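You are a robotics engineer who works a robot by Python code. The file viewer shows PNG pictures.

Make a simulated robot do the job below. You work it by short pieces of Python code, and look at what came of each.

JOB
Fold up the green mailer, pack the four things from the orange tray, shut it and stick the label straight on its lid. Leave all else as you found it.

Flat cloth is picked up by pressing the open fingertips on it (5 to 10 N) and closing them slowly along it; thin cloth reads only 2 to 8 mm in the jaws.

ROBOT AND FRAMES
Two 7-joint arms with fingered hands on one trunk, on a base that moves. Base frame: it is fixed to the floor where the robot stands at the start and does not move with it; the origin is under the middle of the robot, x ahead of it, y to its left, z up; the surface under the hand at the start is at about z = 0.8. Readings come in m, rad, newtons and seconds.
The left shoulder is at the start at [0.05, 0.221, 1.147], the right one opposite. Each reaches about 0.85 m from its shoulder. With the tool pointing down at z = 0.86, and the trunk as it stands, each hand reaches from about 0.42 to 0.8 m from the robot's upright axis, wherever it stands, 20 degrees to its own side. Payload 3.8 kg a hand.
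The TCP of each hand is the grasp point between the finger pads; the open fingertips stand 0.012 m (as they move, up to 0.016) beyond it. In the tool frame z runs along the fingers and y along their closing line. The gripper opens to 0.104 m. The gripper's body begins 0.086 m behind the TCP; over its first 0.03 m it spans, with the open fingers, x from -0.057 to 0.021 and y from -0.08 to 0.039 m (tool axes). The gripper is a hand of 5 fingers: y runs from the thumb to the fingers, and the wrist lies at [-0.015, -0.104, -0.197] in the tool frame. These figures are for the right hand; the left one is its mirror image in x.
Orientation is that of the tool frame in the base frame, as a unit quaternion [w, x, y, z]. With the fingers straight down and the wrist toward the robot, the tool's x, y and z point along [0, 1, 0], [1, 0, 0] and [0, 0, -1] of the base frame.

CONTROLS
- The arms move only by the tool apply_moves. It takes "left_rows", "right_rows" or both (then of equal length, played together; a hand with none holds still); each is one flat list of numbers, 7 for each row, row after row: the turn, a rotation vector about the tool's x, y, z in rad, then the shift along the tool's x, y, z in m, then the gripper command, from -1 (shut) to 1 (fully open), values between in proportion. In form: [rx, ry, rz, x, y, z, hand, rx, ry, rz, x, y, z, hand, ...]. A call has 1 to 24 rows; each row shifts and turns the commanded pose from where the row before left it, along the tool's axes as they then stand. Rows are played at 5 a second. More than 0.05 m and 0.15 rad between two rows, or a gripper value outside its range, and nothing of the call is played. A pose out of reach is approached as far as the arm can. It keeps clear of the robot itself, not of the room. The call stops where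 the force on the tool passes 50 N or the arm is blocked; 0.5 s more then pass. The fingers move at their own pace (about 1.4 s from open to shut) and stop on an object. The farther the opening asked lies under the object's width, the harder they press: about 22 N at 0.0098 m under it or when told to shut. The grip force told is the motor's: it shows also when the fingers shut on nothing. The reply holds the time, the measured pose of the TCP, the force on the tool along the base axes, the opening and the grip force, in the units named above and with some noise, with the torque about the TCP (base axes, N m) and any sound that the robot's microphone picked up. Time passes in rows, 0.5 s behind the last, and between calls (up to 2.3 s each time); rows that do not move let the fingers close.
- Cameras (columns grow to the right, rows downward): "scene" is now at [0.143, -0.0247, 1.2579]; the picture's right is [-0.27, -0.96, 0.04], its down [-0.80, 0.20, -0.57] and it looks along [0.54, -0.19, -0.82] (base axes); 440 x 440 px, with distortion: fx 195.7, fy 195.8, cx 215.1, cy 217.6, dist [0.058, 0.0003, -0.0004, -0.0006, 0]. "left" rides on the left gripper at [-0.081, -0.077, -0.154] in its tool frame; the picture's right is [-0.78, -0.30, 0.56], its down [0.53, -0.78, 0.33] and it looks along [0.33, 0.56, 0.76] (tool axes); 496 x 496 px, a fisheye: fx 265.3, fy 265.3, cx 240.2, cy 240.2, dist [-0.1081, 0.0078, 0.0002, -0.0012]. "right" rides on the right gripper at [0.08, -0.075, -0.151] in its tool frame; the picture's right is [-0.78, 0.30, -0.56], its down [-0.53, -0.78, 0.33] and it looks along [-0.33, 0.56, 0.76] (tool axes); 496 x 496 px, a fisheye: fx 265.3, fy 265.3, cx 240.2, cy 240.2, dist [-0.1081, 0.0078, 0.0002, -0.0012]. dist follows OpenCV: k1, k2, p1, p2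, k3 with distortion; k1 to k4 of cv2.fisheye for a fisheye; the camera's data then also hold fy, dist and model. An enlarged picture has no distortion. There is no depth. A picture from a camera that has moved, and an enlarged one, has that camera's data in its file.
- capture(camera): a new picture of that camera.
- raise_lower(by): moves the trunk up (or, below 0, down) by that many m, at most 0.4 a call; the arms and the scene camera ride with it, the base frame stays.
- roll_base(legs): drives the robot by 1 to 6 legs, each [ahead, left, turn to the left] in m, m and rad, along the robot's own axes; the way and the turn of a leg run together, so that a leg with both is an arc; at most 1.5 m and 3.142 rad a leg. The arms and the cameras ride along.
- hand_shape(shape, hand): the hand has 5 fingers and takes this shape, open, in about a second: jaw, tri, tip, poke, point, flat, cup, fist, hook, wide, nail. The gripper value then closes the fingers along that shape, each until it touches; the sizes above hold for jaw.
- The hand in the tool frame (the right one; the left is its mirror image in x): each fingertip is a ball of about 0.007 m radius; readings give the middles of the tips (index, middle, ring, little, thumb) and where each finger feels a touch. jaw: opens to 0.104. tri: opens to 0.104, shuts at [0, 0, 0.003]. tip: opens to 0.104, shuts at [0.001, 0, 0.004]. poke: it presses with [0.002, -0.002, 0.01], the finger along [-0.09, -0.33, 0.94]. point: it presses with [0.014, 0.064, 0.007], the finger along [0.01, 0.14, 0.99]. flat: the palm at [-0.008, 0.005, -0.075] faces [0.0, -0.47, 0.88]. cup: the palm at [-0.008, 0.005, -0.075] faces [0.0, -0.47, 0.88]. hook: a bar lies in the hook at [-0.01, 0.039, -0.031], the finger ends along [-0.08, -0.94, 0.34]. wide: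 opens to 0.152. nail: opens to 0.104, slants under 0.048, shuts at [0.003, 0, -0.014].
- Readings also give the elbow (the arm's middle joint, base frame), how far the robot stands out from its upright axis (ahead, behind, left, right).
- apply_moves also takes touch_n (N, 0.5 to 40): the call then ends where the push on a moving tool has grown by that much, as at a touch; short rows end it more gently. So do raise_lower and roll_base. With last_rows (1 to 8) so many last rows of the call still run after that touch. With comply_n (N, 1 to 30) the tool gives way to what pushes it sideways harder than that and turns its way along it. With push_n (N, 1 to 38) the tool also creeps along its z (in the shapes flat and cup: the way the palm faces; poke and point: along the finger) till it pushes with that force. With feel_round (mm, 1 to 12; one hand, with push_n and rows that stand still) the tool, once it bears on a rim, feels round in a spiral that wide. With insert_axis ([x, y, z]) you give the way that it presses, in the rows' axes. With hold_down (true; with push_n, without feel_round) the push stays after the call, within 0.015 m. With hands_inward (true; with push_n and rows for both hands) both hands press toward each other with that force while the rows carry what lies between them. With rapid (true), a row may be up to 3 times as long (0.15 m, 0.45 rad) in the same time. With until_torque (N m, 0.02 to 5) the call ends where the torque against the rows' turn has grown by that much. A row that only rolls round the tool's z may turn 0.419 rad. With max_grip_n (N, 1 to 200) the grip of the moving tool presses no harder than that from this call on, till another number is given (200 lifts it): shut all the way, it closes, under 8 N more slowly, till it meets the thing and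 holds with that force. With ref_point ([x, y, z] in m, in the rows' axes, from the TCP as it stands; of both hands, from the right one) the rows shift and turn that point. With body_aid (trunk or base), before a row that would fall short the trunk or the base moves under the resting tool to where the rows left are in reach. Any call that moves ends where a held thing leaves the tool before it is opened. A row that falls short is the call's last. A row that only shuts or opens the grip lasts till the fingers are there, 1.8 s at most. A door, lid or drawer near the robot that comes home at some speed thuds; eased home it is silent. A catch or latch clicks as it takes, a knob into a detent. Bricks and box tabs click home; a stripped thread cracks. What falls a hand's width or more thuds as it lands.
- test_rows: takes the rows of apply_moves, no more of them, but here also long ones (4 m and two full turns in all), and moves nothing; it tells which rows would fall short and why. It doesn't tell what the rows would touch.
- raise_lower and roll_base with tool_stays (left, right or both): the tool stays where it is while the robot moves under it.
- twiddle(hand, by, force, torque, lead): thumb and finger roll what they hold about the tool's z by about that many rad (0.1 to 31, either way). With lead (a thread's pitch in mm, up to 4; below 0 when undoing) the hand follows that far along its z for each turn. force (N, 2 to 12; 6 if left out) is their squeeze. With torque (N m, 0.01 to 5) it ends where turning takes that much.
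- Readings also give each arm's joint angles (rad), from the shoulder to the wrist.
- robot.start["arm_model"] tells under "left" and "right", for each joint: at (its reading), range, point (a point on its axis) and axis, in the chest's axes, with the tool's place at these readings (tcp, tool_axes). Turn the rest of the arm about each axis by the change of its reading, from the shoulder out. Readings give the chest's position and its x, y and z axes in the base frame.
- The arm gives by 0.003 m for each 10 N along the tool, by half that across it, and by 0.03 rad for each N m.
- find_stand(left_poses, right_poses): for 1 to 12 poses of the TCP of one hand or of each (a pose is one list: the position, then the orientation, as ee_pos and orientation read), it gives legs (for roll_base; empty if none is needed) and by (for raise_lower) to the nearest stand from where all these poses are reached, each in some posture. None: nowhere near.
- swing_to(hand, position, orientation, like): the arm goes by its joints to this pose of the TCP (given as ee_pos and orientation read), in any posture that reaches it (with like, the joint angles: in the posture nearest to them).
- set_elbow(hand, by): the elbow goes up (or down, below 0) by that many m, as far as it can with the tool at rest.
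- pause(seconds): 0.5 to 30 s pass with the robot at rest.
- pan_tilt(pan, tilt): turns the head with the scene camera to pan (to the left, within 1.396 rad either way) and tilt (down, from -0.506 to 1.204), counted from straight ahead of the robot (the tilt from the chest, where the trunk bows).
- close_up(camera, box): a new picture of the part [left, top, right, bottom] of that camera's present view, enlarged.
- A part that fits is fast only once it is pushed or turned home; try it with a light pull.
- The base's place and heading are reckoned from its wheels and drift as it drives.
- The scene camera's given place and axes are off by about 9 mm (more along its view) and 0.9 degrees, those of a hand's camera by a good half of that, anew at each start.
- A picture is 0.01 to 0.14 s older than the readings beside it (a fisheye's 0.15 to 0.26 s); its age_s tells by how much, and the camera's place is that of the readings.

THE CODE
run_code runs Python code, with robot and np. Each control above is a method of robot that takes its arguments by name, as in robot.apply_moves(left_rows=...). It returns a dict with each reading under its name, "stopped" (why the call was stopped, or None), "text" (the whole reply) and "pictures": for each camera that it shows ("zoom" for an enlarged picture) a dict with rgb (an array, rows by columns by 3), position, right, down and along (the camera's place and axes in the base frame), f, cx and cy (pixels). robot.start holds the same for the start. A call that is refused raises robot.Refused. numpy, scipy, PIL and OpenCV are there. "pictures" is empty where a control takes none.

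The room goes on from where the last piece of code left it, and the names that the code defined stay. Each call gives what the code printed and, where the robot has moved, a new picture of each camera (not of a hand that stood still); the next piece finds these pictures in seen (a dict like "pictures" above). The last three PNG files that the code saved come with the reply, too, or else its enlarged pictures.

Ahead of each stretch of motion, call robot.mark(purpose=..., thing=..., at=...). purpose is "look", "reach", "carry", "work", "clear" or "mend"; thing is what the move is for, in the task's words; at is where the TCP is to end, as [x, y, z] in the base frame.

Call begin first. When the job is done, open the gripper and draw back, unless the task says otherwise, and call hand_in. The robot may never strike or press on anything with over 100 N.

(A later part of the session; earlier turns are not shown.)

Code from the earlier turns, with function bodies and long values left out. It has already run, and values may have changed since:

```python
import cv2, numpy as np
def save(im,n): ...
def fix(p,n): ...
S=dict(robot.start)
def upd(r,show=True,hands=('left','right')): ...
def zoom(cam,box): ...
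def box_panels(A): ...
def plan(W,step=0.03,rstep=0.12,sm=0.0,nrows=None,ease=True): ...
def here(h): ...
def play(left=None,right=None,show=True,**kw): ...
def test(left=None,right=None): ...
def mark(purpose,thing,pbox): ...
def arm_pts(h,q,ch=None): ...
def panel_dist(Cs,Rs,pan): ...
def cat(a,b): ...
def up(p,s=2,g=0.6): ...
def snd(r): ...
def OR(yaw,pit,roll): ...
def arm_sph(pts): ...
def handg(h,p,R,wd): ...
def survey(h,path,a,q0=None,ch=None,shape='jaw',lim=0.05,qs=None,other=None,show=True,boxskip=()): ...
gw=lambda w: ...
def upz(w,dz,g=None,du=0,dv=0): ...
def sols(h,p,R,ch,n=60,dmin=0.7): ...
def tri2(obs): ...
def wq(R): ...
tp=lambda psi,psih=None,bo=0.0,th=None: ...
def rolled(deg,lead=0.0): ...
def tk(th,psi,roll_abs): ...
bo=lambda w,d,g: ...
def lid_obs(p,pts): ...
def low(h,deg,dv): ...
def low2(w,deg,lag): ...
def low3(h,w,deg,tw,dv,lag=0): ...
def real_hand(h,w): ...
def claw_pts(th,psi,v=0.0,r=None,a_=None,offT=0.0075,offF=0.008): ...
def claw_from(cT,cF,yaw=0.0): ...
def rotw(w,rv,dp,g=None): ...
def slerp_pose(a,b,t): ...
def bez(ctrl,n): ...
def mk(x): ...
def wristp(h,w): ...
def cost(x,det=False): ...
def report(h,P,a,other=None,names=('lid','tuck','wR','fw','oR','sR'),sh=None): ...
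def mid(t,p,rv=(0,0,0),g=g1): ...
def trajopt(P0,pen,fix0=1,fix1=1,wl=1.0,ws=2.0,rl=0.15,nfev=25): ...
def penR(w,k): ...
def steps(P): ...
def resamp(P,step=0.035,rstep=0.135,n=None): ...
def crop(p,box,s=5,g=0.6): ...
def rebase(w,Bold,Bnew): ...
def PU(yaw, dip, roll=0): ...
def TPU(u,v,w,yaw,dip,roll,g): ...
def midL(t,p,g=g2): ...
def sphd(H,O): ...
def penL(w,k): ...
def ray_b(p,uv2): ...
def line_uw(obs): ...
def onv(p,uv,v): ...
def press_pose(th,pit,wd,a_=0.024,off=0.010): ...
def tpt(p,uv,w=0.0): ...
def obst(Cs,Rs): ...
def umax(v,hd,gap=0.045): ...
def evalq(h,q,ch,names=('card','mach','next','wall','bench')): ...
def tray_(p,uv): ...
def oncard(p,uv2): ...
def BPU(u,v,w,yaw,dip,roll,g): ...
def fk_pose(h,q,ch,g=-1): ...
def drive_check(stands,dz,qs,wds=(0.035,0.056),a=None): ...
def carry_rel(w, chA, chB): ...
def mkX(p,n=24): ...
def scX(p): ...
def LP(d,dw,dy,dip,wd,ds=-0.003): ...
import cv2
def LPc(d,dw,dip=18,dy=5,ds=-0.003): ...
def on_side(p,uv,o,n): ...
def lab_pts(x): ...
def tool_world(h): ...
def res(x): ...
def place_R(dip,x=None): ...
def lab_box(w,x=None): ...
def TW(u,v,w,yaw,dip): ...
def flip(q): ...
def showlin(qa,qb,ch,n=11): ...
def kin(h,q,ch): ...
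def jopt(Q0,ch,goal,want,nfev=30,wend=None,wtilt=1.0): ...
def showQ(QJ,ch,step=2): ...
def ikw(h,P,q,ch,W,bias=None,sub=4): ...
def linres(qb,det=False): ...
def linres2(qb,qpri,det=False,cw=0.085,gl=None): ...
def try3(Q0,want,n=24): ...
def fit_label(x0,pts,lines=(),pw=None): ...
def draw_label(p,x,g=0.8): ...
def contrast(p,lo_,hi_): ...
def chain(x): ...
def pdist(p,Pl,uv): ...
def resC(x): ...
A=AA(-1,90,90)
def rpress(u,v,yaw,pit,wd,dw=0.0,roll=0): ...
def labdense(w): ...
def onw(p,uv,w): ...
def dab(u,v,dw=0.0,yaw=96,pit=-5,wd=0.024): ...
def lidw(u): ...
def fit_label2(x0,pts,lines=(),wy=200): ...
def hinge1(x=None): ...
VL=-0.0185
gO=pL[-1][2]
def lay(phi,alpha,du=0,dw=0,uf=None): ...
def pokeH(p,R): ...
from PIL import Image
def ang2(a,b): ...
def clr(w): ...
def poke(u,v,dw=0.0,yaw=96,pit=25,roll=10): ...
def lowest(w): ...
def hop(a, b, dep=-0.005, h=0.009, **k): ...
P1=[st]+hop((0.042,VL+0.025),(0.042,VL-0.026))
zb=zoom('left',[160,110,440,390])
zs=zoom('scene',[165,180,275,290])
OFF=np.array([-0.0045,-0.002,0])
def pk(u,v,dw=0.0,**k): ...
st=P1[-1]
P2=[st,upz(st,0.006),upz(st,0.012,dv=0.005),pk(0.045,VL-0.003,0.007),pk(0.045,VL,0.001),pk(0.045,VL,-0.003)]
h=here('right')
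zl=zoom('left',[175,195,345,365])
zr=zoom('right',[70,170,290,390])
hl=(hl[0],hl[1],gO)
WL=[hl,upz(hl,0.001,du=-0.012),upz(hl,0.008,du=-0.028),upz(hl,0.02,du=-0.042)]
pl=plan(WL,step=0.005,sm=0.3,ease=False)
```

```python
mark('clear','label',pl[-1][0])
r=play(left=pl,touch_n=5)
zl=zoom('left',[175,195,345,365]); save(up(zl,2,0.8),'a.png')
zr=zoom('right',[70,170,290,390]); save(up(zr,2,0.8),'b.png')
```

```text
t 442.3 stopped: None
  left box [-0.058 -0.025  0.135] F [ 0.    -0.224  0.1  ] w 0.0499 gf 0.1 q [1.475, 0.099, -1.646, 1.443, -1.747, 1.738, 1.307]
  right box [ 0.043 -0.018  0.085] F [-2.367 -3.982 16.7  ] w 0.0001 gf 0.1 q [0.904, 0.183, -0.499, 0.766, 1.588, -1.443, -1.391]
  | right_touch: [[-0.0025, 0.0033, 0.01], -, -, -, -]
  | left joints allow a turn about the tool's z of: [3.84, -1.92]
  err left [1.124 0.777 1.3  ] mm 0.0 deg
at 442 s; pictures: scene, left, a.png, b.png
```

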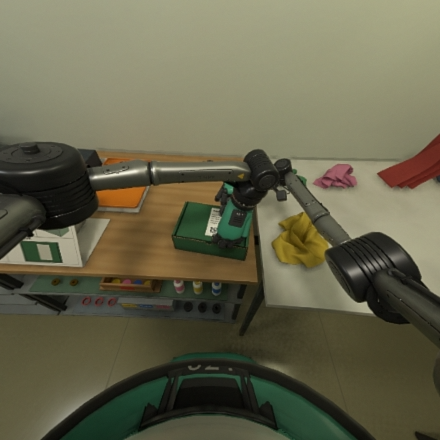

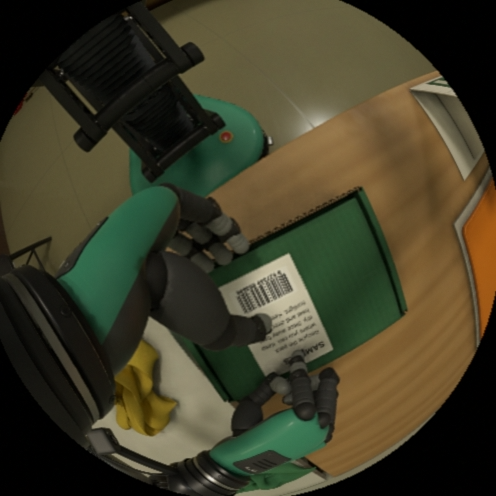

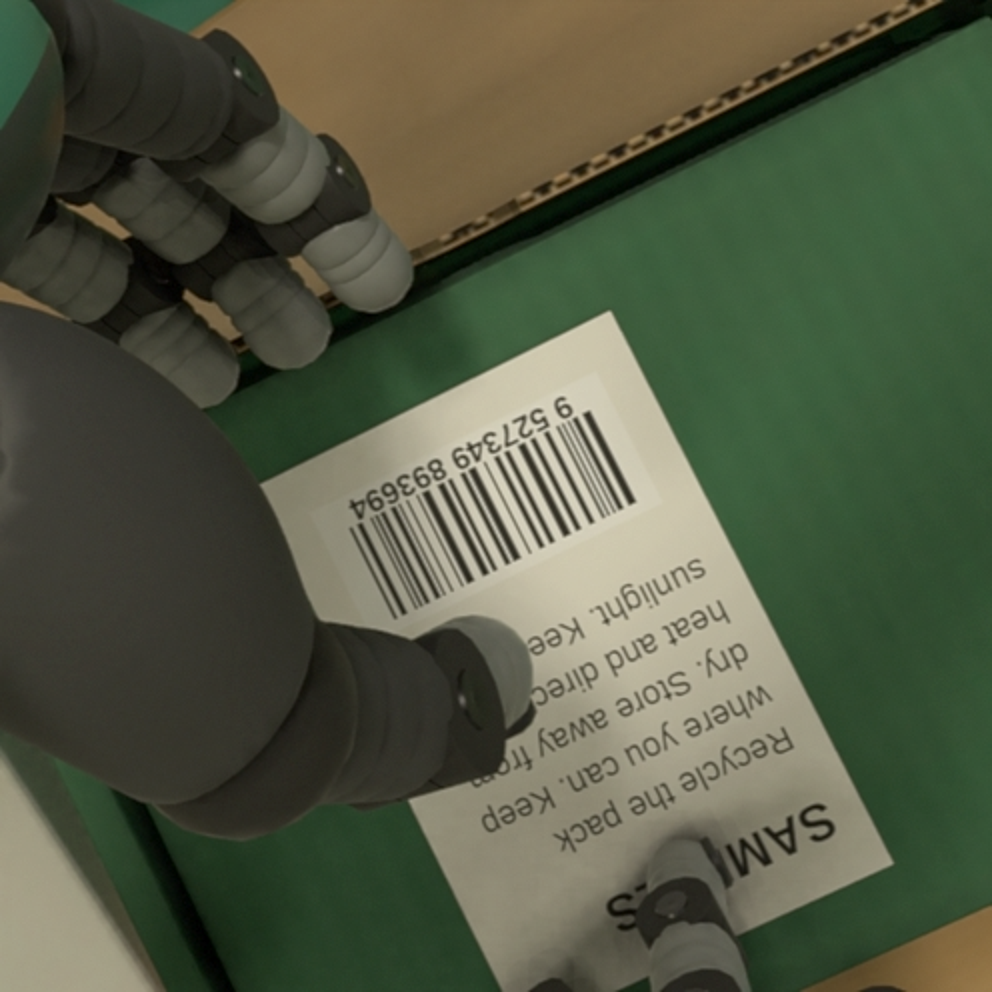

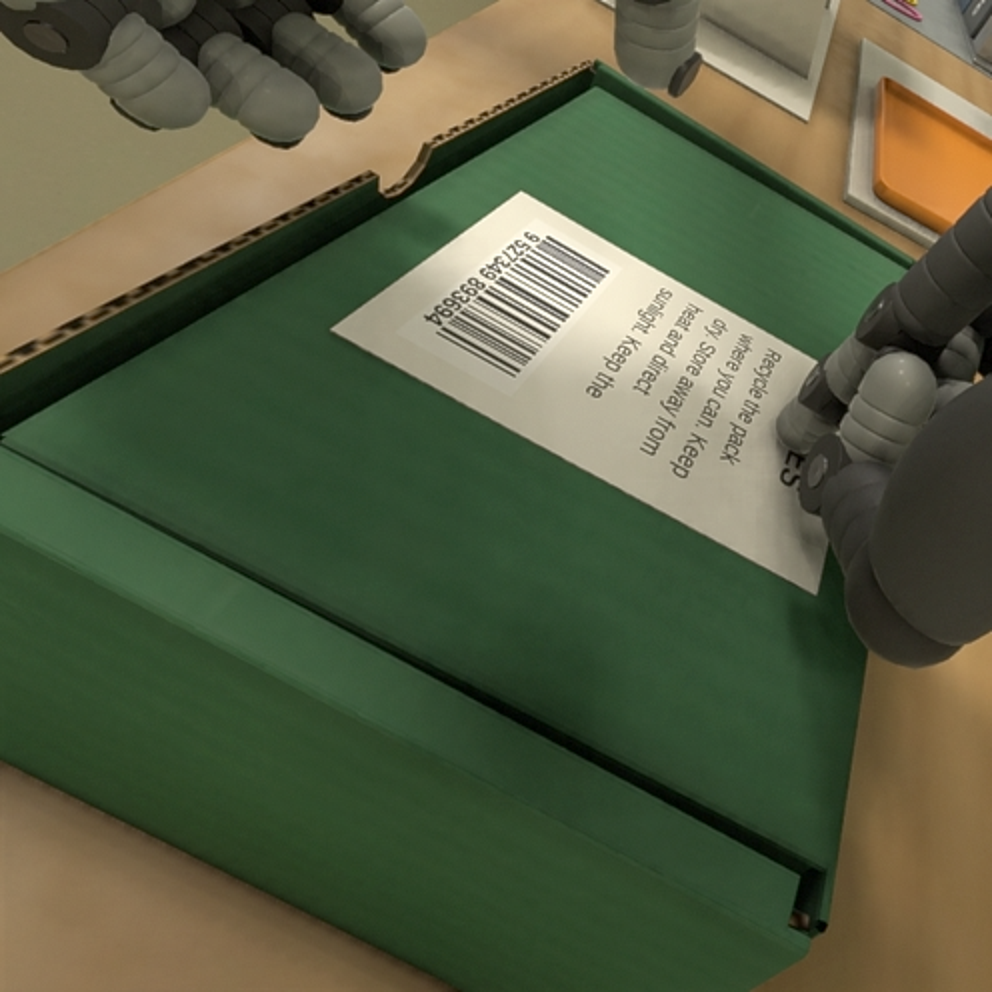

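```python
L0=onw(zl,(611,311),0.0735); L3=onw(zl,(894,863),0.0765); N1=onw(zl,(262,484),0.0735)
print(L0.round(4),L3.round(4),'len',np.linalg.norm(L3-L0).round(4),'side',round(ang2(L0,L3),2),'near',round(ang2(N1,L0)-90,2))
Fa=onw(zl,(210,410),0.072); Fb=onw(zl,(985,17),0.072); print(Fa.round(4),Fb.round(4),round(ang2(Fa,Fb)-90,2))
hl=here('left'); hl=(hl[0],hl[1],gO)
LE=(np.array([-0.085,0.185,0.215]),PU(8,42,4),gw(0.104))
WL=[hl,(hl[0]+[-0.022,0.035,0.035],slerp_pose(hl,LE,0.2)[1],gw(0.06)),LE]
pl=plan(WL,step=0.04,sm=0.3); print(len(pl),steps(pl).max(0))
hr=here('right'); st=(hr[0]+[0,0.001,-0.0042],hr[1],1.0)
def hop2(st,b,dep,first=0.006):
    e=pk(*b,0.0); s=upz(st,first); top=e[0][2]+0.008
    mid=lambda t,z:(np.r_[s[0][:2]+(e[0][:2]-s[0][:2])*t,z],slerp_pose(st,e,t)[1],1.0)
    return [s,mid(0.15,max(top-0.001,s[0][2]+0.005)),mid(0.85,top),pk(*b,0.0015),pk(*b,dep)]
SP=[(0.004,VL-0.025),(0.004,VL),(0.004,VL+0.025),(-0.035,VL+0.025),(-0.035,VL),(-0.035,VL-0.025)]
h1=hop2(upz(st,0.003),SP[0],-0.0055,0.005)
pr=[st]*(len(pl)-len(h1)-1)+[upz(st,0.003)]+h1
print(len(pr))
QL=survey('left',[(w[0]-OFF,w[1],w[2]) for w in pl],A,shape='wide',other=[pokeH(w[0]-OFF,w[1]) for w in pr])[0]
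allp=[st]+h1
for b in SP[1:]: allp+=hop2(allp[-1],b,-0.0055)
Q=survey('right',[(w[0]-OFF,w[1],-1) for w in allp],A,shape='wide',other=cat(handg('left',LE[0],LE[1],0.104),arm_sph(arm_pts('left',QL[-1],None)[2])))[0]
print(test(left=pl,right=pr)['text'][:50])
```

```text
[-0.056  0.017  0.073] [0.058 0.016 0.076] len 0.1142 side -0.29 near -0.4
[-0.073 -0.06   0.072] [-0.073  0.103  0.072] -0.14
8 [0.039 0.055]
8
  n 7 ikerr 0.1 margins [1.41 0.5  0.92 0.41 1.06 0.27 1.67] qend [ 1.56  1.01 -1.52  2.11 -1.79  1.52  1.  ] elbow [-0.302  0.326  0.421]
    fw:ring 26@0 lid:ring 27@0 tuck:ring 27@0
  n 30 ikerr 0.2 margins [1.73 0.56 2.04 0.66 1.26 0.56 1.57] qend [ 0.58  0.36 -0.47  1.32  1.59 -1.39 -1.19] elbow [-0.24  -0.437  0.204]
    lid:thumb -7@0 bw:ring -1@0 tuck:index 19@20 wR:thumb 24@30 sR:thumb 24@30 iR:thumb 24@30 fw:index 28@20 oR:thumb 30@30 efR:thumb 34@30 ebR:thumb 37@5
TEST 7 rows: every row is in reach
left fingertips at the last pose, as now bent (base frame): [[0.439, -0.036, 0.989], [0.433, -0.052, 0.988], [0.424, -0.065, 0.989], [0.409, -0.076, 0.995], [0.476, -0.059, 1.037]]
right fingertips at the last pose, as now bent (base frame): [[0.428, -0.293, 0.874], [0.439, -0.321, 0.916], [0.453, -0.332, 0.919], [0.464, -0.34, 0.923], [0.424, -0.315, 0.912]]
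every row is in reach
left fingertips at the last
at 442 s; pictures: scene
```

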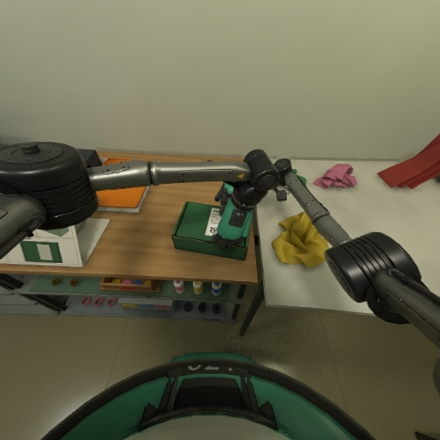

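```python
OFF=np.array([-0.003,-0.003,0])
h1=hop2(upz(st,0.003),SP[0],-0.0055,0.005)
pr=[st]*(len(pl)-len(h1)-1)+[upz(st,0.003)]+h1
mark('work','label',pr[-1][0])
r=play(left=pl,right=pr)
def fz(): return S['right_ft_force'][2]
h=here('right'); print('tip',(h[0]+h[1]@np.array(S['right_fingertips'][0])).round(4),fz())
last=pr[-1]
zs=zoom('scene',[165,180,275,290]); save(up(zs,2,0.8),'a.png')
```

```text
t 444.1 stopped: None
  left box [-0.087  0.185  0.216] F [ 0.492 -0.089 -0.4  ] w 0.0976 gf 0.1 q [1.541, 1.018, -1.497, 2.128, -1.799, 1.539, 1.019]
  right box [ 0.004 -0.048  0.084] F [-1.878 -0.493 13.3  ] w 0.0001 gf 0.0 q [0.702, 0.316, -0.468, 1.131, 1.59, -1.44, -1.26]
  | right_touch: [[-0.0023, 0.0025, 0.0093], -, -, -, -]
  | left joints allow a turn about the tool's z of: [2.269, -1.745]
  | right joints allow a turn about the tool's z of: [2.793, -0.698]
  err left [-1.55   0.207  0.8  ] mm 0.3 deg
  err right [-0.884 -1.89   3.347] mm 0.3 deg
tip [ 0.001 -0.046  0.083] 13.3
at 444 s; pictures: scene, right, left, a.png
```

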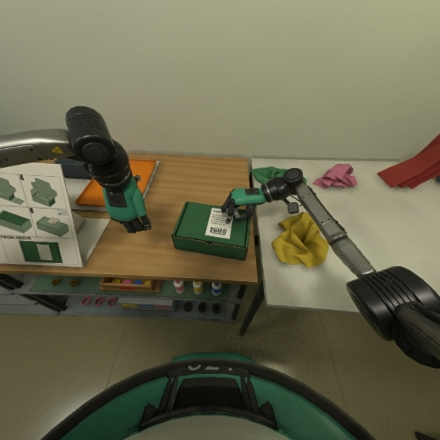

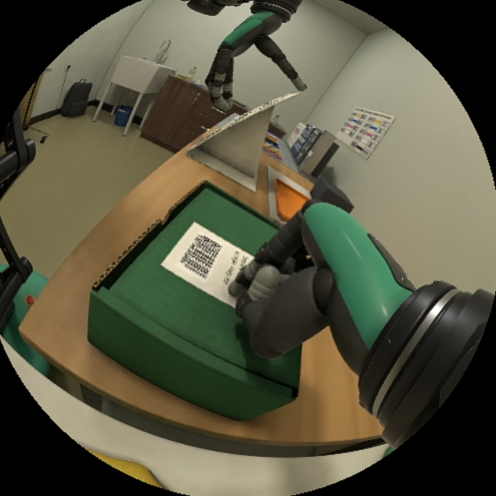

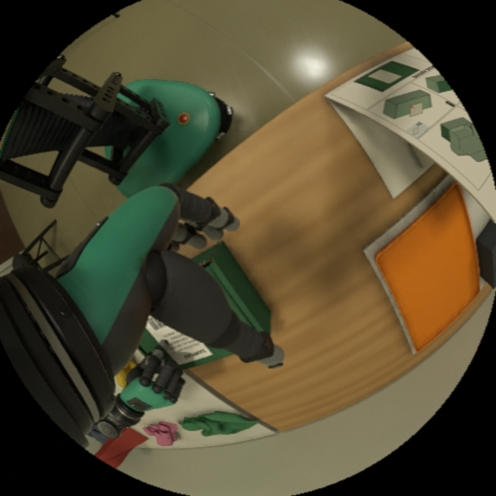

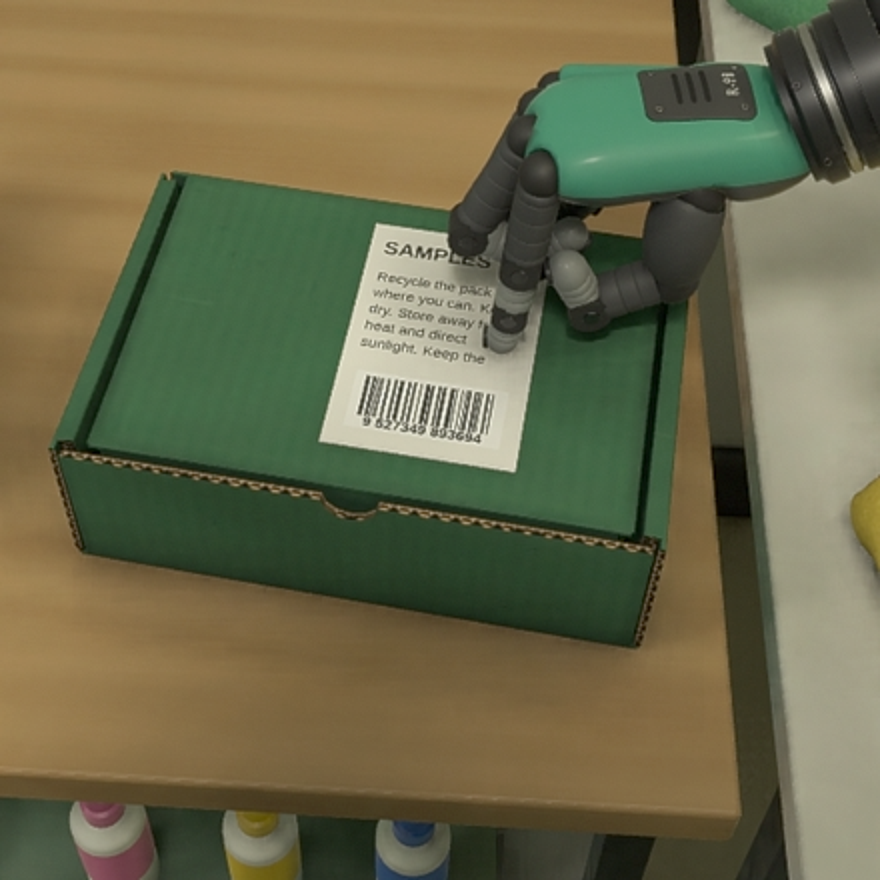

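```python
dep=-0.005
mark('work','label',pk(*SP[-1],dep)[0])
for b in SP[1:]:
    P=[last]+hop2(last,b,dep)
    r=play(right=P,show=False); last=P[-1]
    h=here('right'); print(b,r['stopped'],'tip',(h[0]+h[1]@np.array(S['right_fingertips'][0])).round(4),S['right_ft_force'],snd(r))
    if r['stopped'] or fz()<5 or fz()>22: break
    dep+=np.clip((fz()-11.5)*0.0002,-0.001,0.001)
zs=zoom('scene',[165,180,275,290]); save(up(zs,2,0.8),'a.png')
zr=zoom('right',[70,170,290,390]); save(up(zr,2,0.8),'b.png')
```

```text
SOUND []
(0.004, -0.0185) None tip [ 0.002 -0.02   0.083] [-3.0, -1.4, 13.8] None
SOUND []
(0.004, 0.006500000000000002) None tip [0.001 0.005 0.083] [-3.6, -2.1, 12.5] None
SOUND []
(-0.035, 0.006500000000000002) None tip [-0.036  0.004  0.081] [0.0, -2.4, 13.3] None
SOUND []
(-0.035, -0.0185) None tip [-0.037 -0.02   0.08 ] [0.5, 0.5, 10.4] None
SOUND []
(-0.035, -0.0435) None tip [-0.037 -0.048  0.081] [-3.6, 0.7, 10.9] None
at 453 s; pictures: scene, right, a.png, b.png
```

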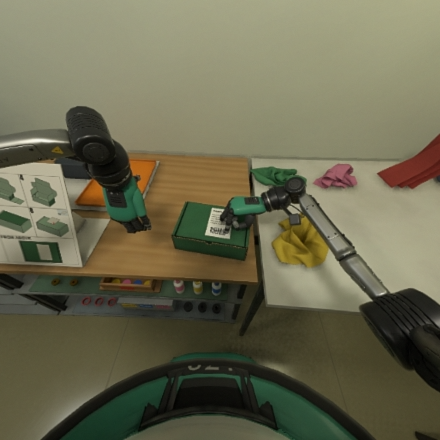

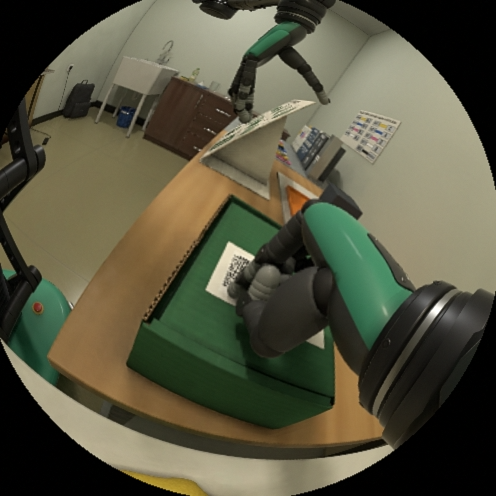

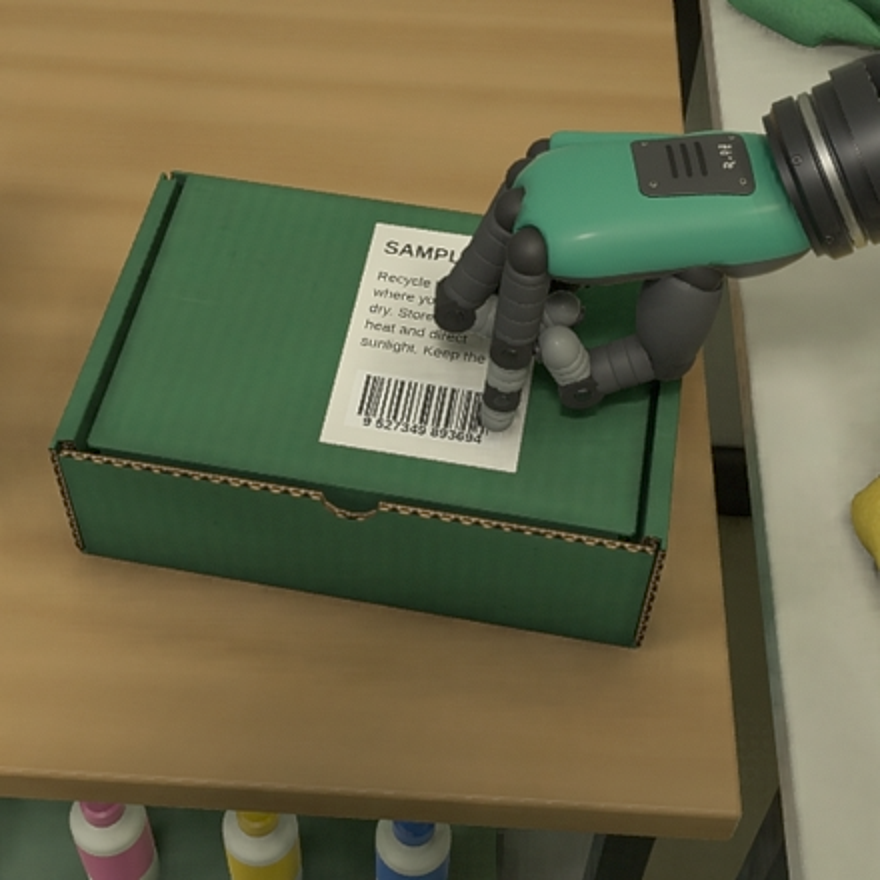

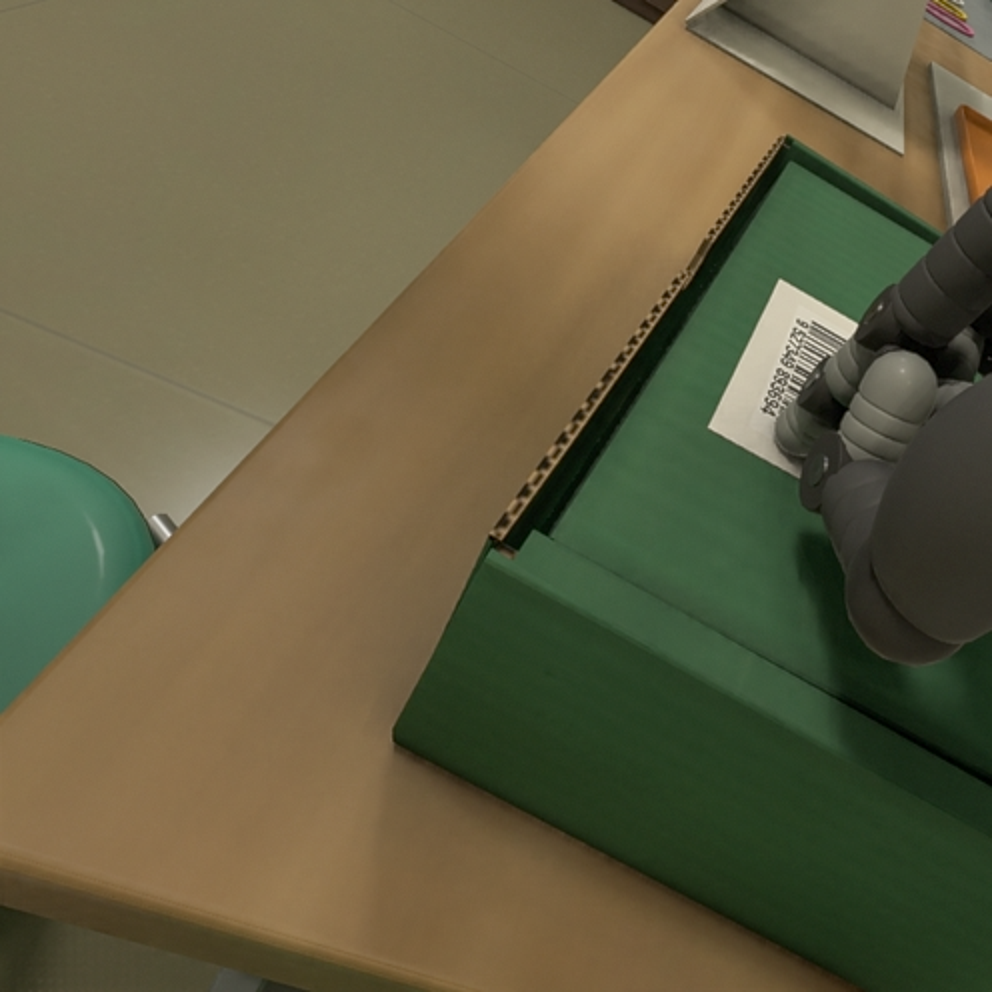

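```python
RE=(last[0]+[-0.04,-0.115,0.145],OR(75,15,5),1.0)
WR=[upz(last,0.006),upz(last,0.04,du=-0.003,dv=-0.008),RE]
pr=[last]+plan(WR,step=0.04,sm=0.3)
print(len(pr),steps(pr).max(0))
Q,best,_,_=survey('right',[(w[0]-OFF,w[1],-1) for w in pr[3:]],A,shape='wide',lim=0.08)
survey('right',[(RE[0]-OFF,RE[1],1.0)]*2,A,q0=Q[-1],shape='jaw',lim=0.12)
t=test(right=pr)['text']; print(t[:50])
if 'every row is in reach' in t:
    mark('clear','label',RE[0])
    r=play(right=pr)
    r=robot.hand_shape(shape='jaw',hand='right'); upd(r); print(S['right_gripper_width'],S['left_gripper_width'])
    zs=zoom('scene',[165,180,275,290]); save(up(zs,2,0.8),'a.png')
    save(up(fix(robot.capture(camera='right')['pictures']['right'],'right'),2,0.8),'b.png')
    save(up(fix(robot.capture(camera='scene')['pictures']['scene'],'scene'),2,0.8),'c.png')
```

```text
8 [0.037 0.107]
  n 4 ikerr 0.1 margins [1.48 0.88 2.16 0.39 1.27 0.62 2.03] qend [ 0.33  0.81 -0.14  2.12  1.52 -1.32 -0.48] elbow [-0.306 -0.563  0.242]
    lid:middle 47@0 sR:thumb 54@0 tuck:index 54@0 iR:thumb 54@0 fw:index 57@0 wR:thumb 57@0 oR:thumb 58@0 efR:thumb 63@0
  n 1 ikerr 0.0 margins [1.48 1.22 2.43 0.39 1.35 0.69 2.52] qend [ 0.33  0.81 -0.14  2.12  1.52 -1.32 -0.48] elbow [-0.306 -0.563  0.242]
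    
TEST 7 rows: every row is in reach
right fingertips at the last pose, as now bent (base frame): [[0.31, -0.36, 1.021], [0.311, -0.382, 1.067], [0.32, -0.398, 1.072], [0.327, -0.408, 1.078], [0.3, -0.371, 1.062]]
every row is in reach
right fingertips at the last
t 457.2 stopped: None
  left box [-0.086  0.186  0.214] F [-0.268 -0.134  1.1  ] w 0.0979 gf 0.0 q [1.543, 1.016, -1.499, 2.128, -1.799, 1.543, 1.023]
  right box [-0.074 -0.158  0.223] F [ 0.671 -0.447  0.6  ] w 0.0001 gf 0.1 q [0.316, 0.806, -0.127, 2.131, 1.503, -1.337, -0.475]
  | right joints allow a turn about the tool's z of: [2.967, -2.967]
  err right [ 0.466  2.639 -2.861] mm 0.7 deg
t 458.2 stopped: None
  left box [-0.086  0.185  0.214] F [ 0.224 -0.223  0.5  ] w 0.0979 gf 0.1 q [1.543, 1.016, -1.499, 2.128, -1.799, 1.543, 1.023]
  right box [-0.073 -0.158  0.224] F [-0.94   0.536 -0.4  ] w 0.0977 gf 0.1 q [0.316, 0.806, -0.129, 2.133, 1.499, -1.337, -0.471]
0.0977 0.0979
at 460 s; pictures: scene, right, a.png, b.png, c.png
```

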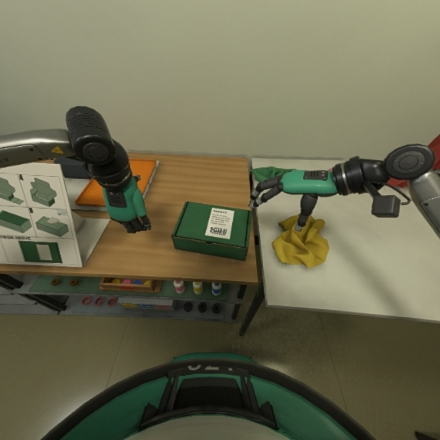

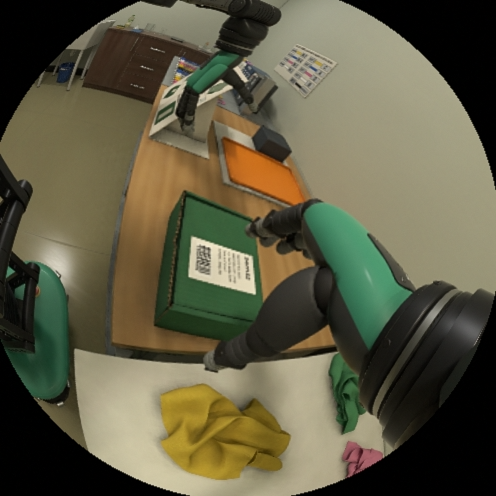

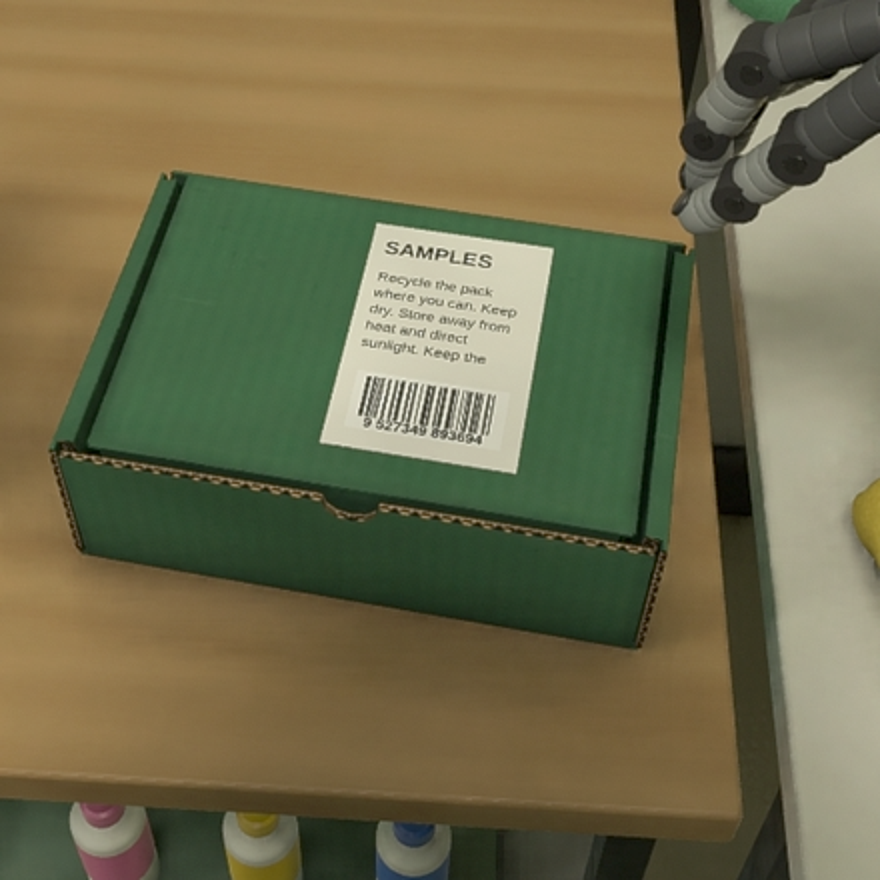

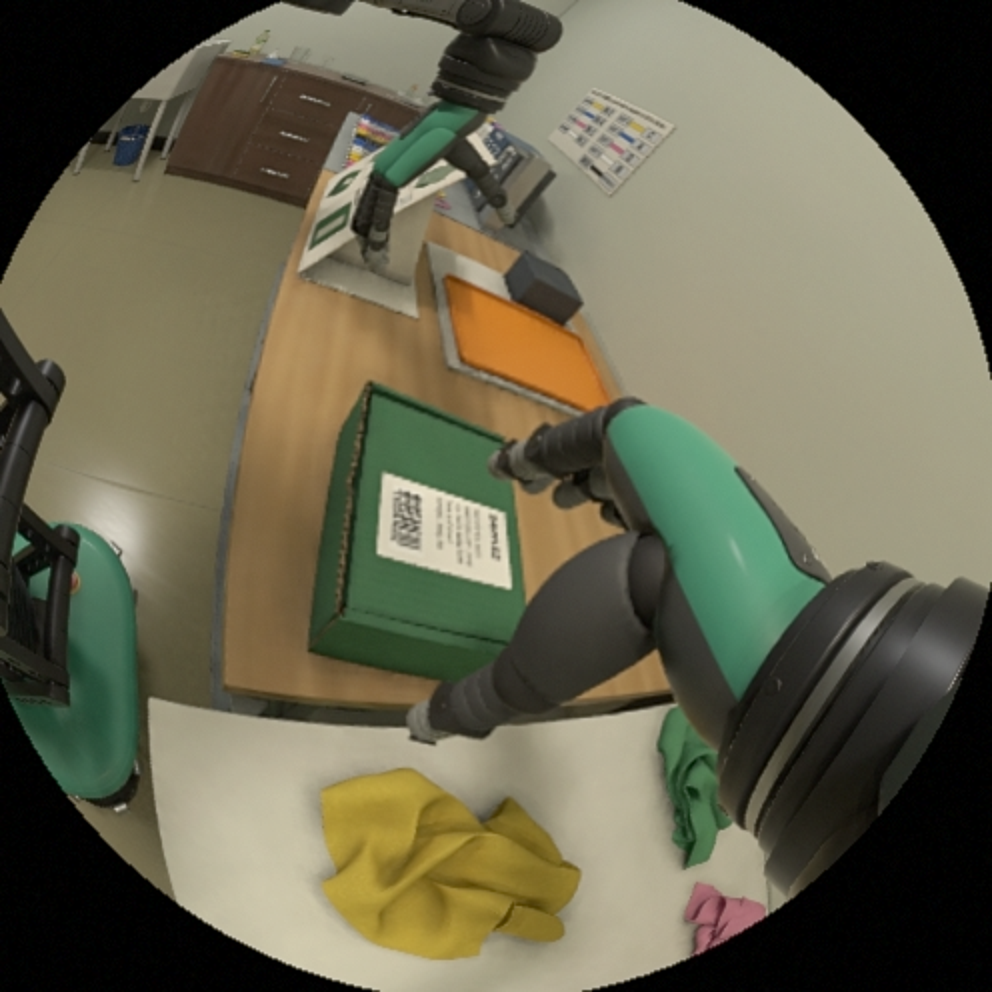

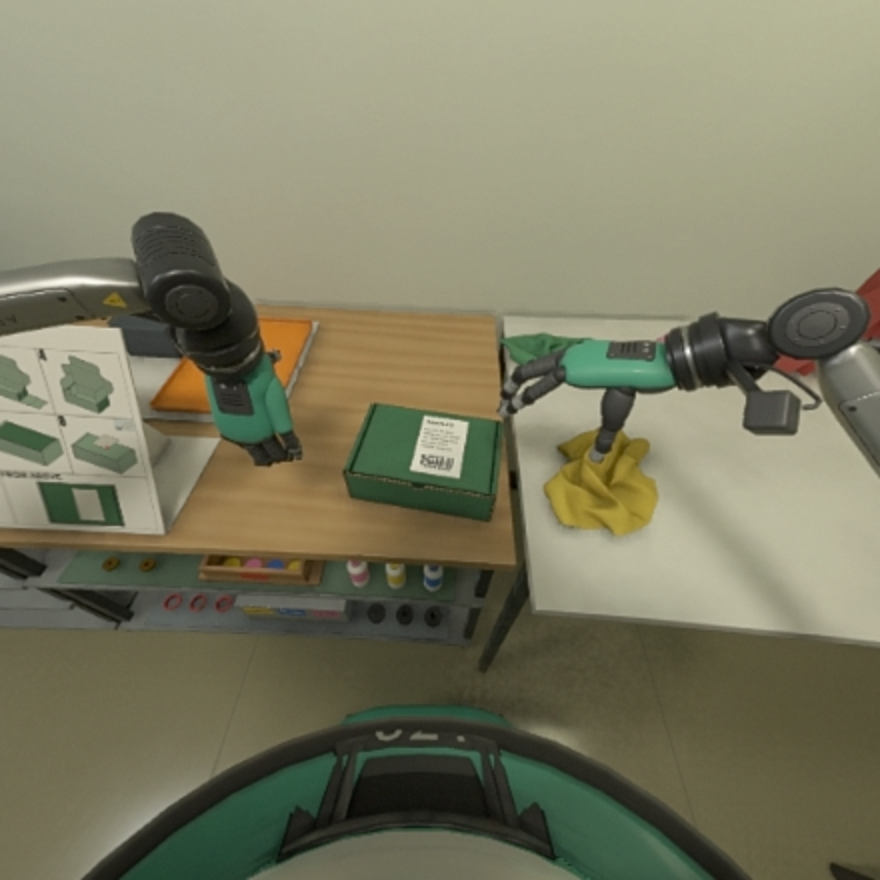

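```python
src=np.float32([(88,444),(636,533),(669,243),(186,177)]); dst=np.float32([(-106,-73),(106,-73),(106,73),(-106,73)])
Hh=cv2.getPerspectiveTransform(src,dst); Lb=cv2.perspectiveTransform(np.float32([[(320,441),(517,474),(553,247),(376,223)]]),Hh)[0]
print(Lb.round(1),'centre',Lb.mean(0).round(1),'skews',[round(float(x),2) for x in (ang2(Lb[0],Lb[1]),ang2(Lb[3],Lb[2]),ang2(Lb[0],Lb[3])-90,ang2(Lb[1],Lb[2])-90)])
Hc=cv2.getPerspectiveTransform(np.float32([(268,710),(606,732),(556,530),(208,507)]),np.float32([(-119,-78),(119,-78),(119,78),(-119,78)]))
Lc=cv2.perspectiveTransform(np.float32([[(404,695),(513,703),(475,549),(362,543)]]),Hc)[0]; print('card',Lc.round(1),Lc.mean(0).round(1))
zr=zoom('right',[140,175,290,345]); save(up(zr,2,0.8),'a.png')
zl=zoom('left',[110,230,290,410]); save(up(zl,2,0.8),'b.png')
a=robot.start['pictures']['scene']['rgb']; save(np.array(Image.fromarray(a).resize((880,880),Image.LANCZOS)),'c.png')
print(here('left')[0],here('right')[0],S.get('left_touch'),S.get('right_touch'))
```

```text
[[-17.7 -54.6]
 [ 59.2 -55.4]
 [ 58.2  61.7]
 [-18.2  61.4]] centre [20.4  3.3] skews [-0.58, 0.21, 0.24, 0.53]
card [[-18.6 -58.8]
 [ 57.7 -59.5]
 [ 59.1  59.4]
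 [-18.7  58.3]] [19.9 -0.2]
[-0.086  0.185  0.214] [-0.073 -0.158  0.224] [[-0.0068, 0.026, 0.0035], None, None, None, None] [[-0.0021, 0.0003, 0.009], None, None, None, None]
at 463 s; pictures: a.png, b.png, c.png
```

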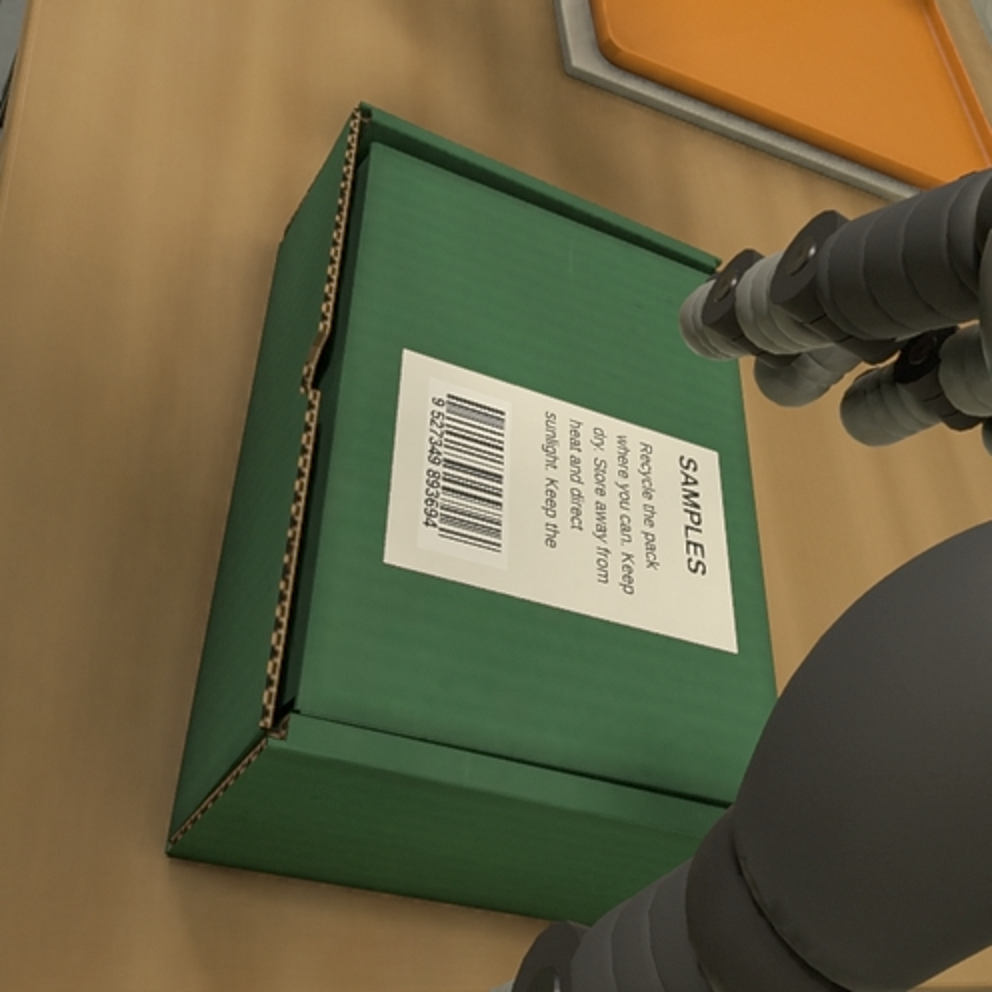

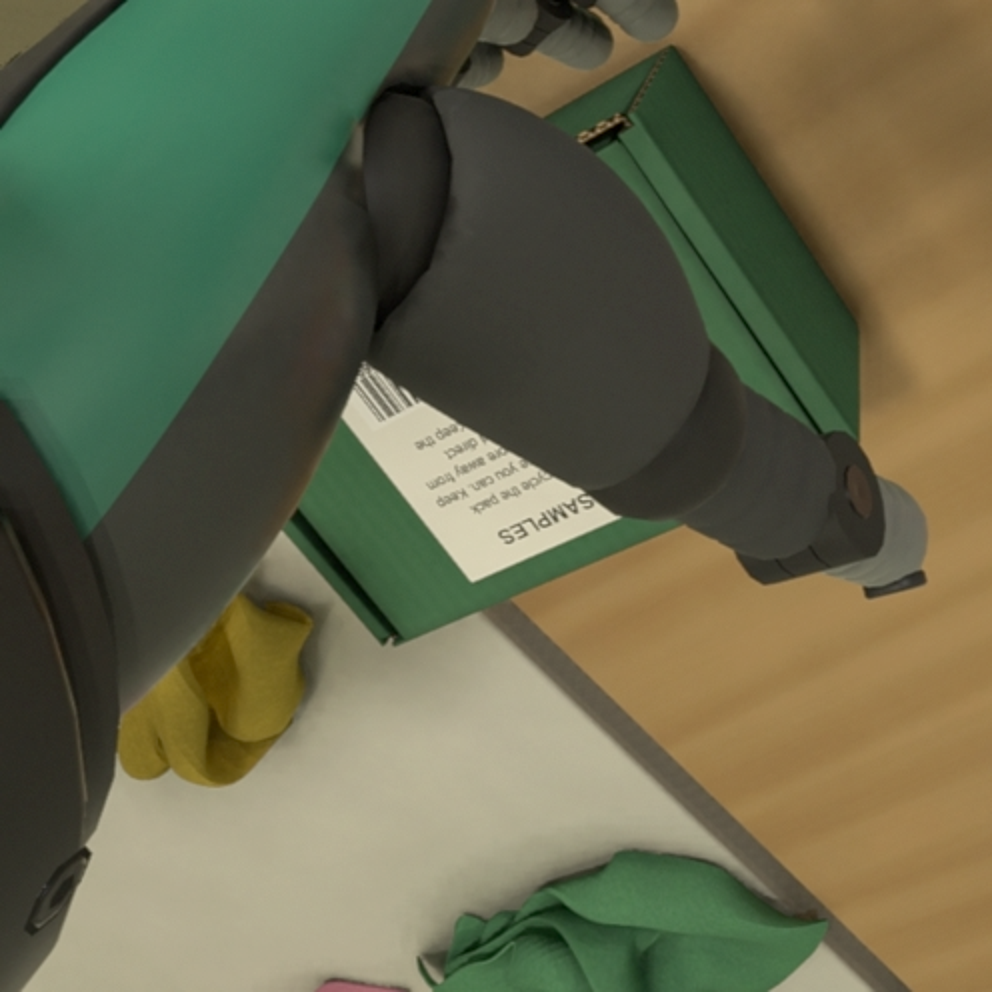

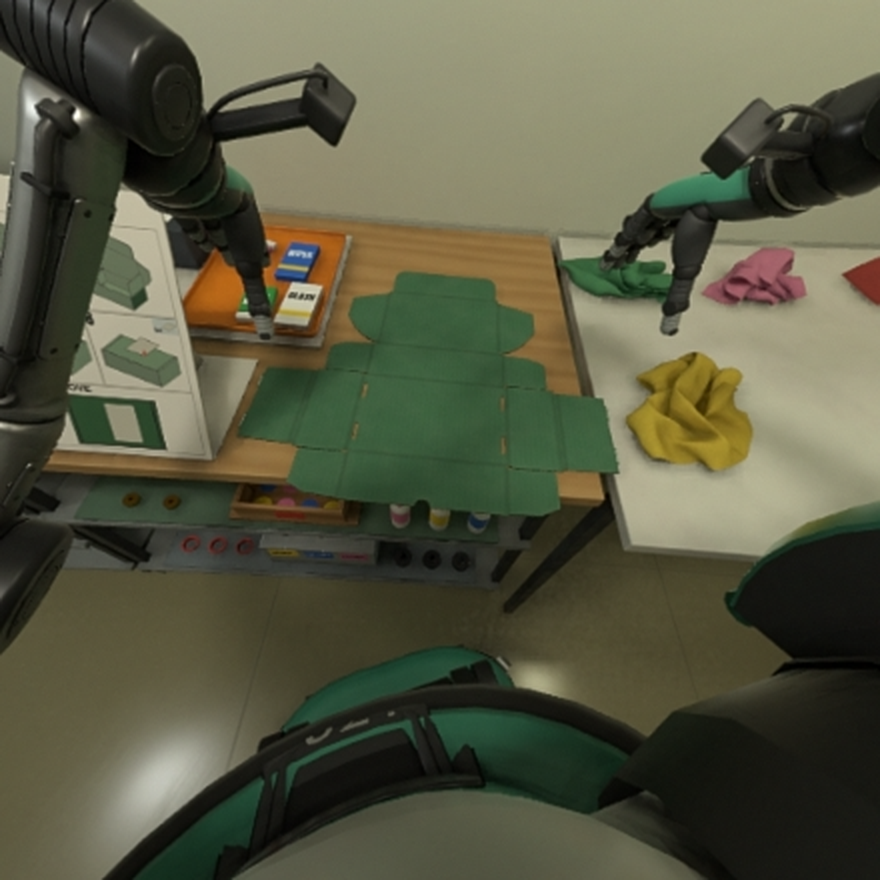

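Request:
hand_in()

```text
Handed in.
```

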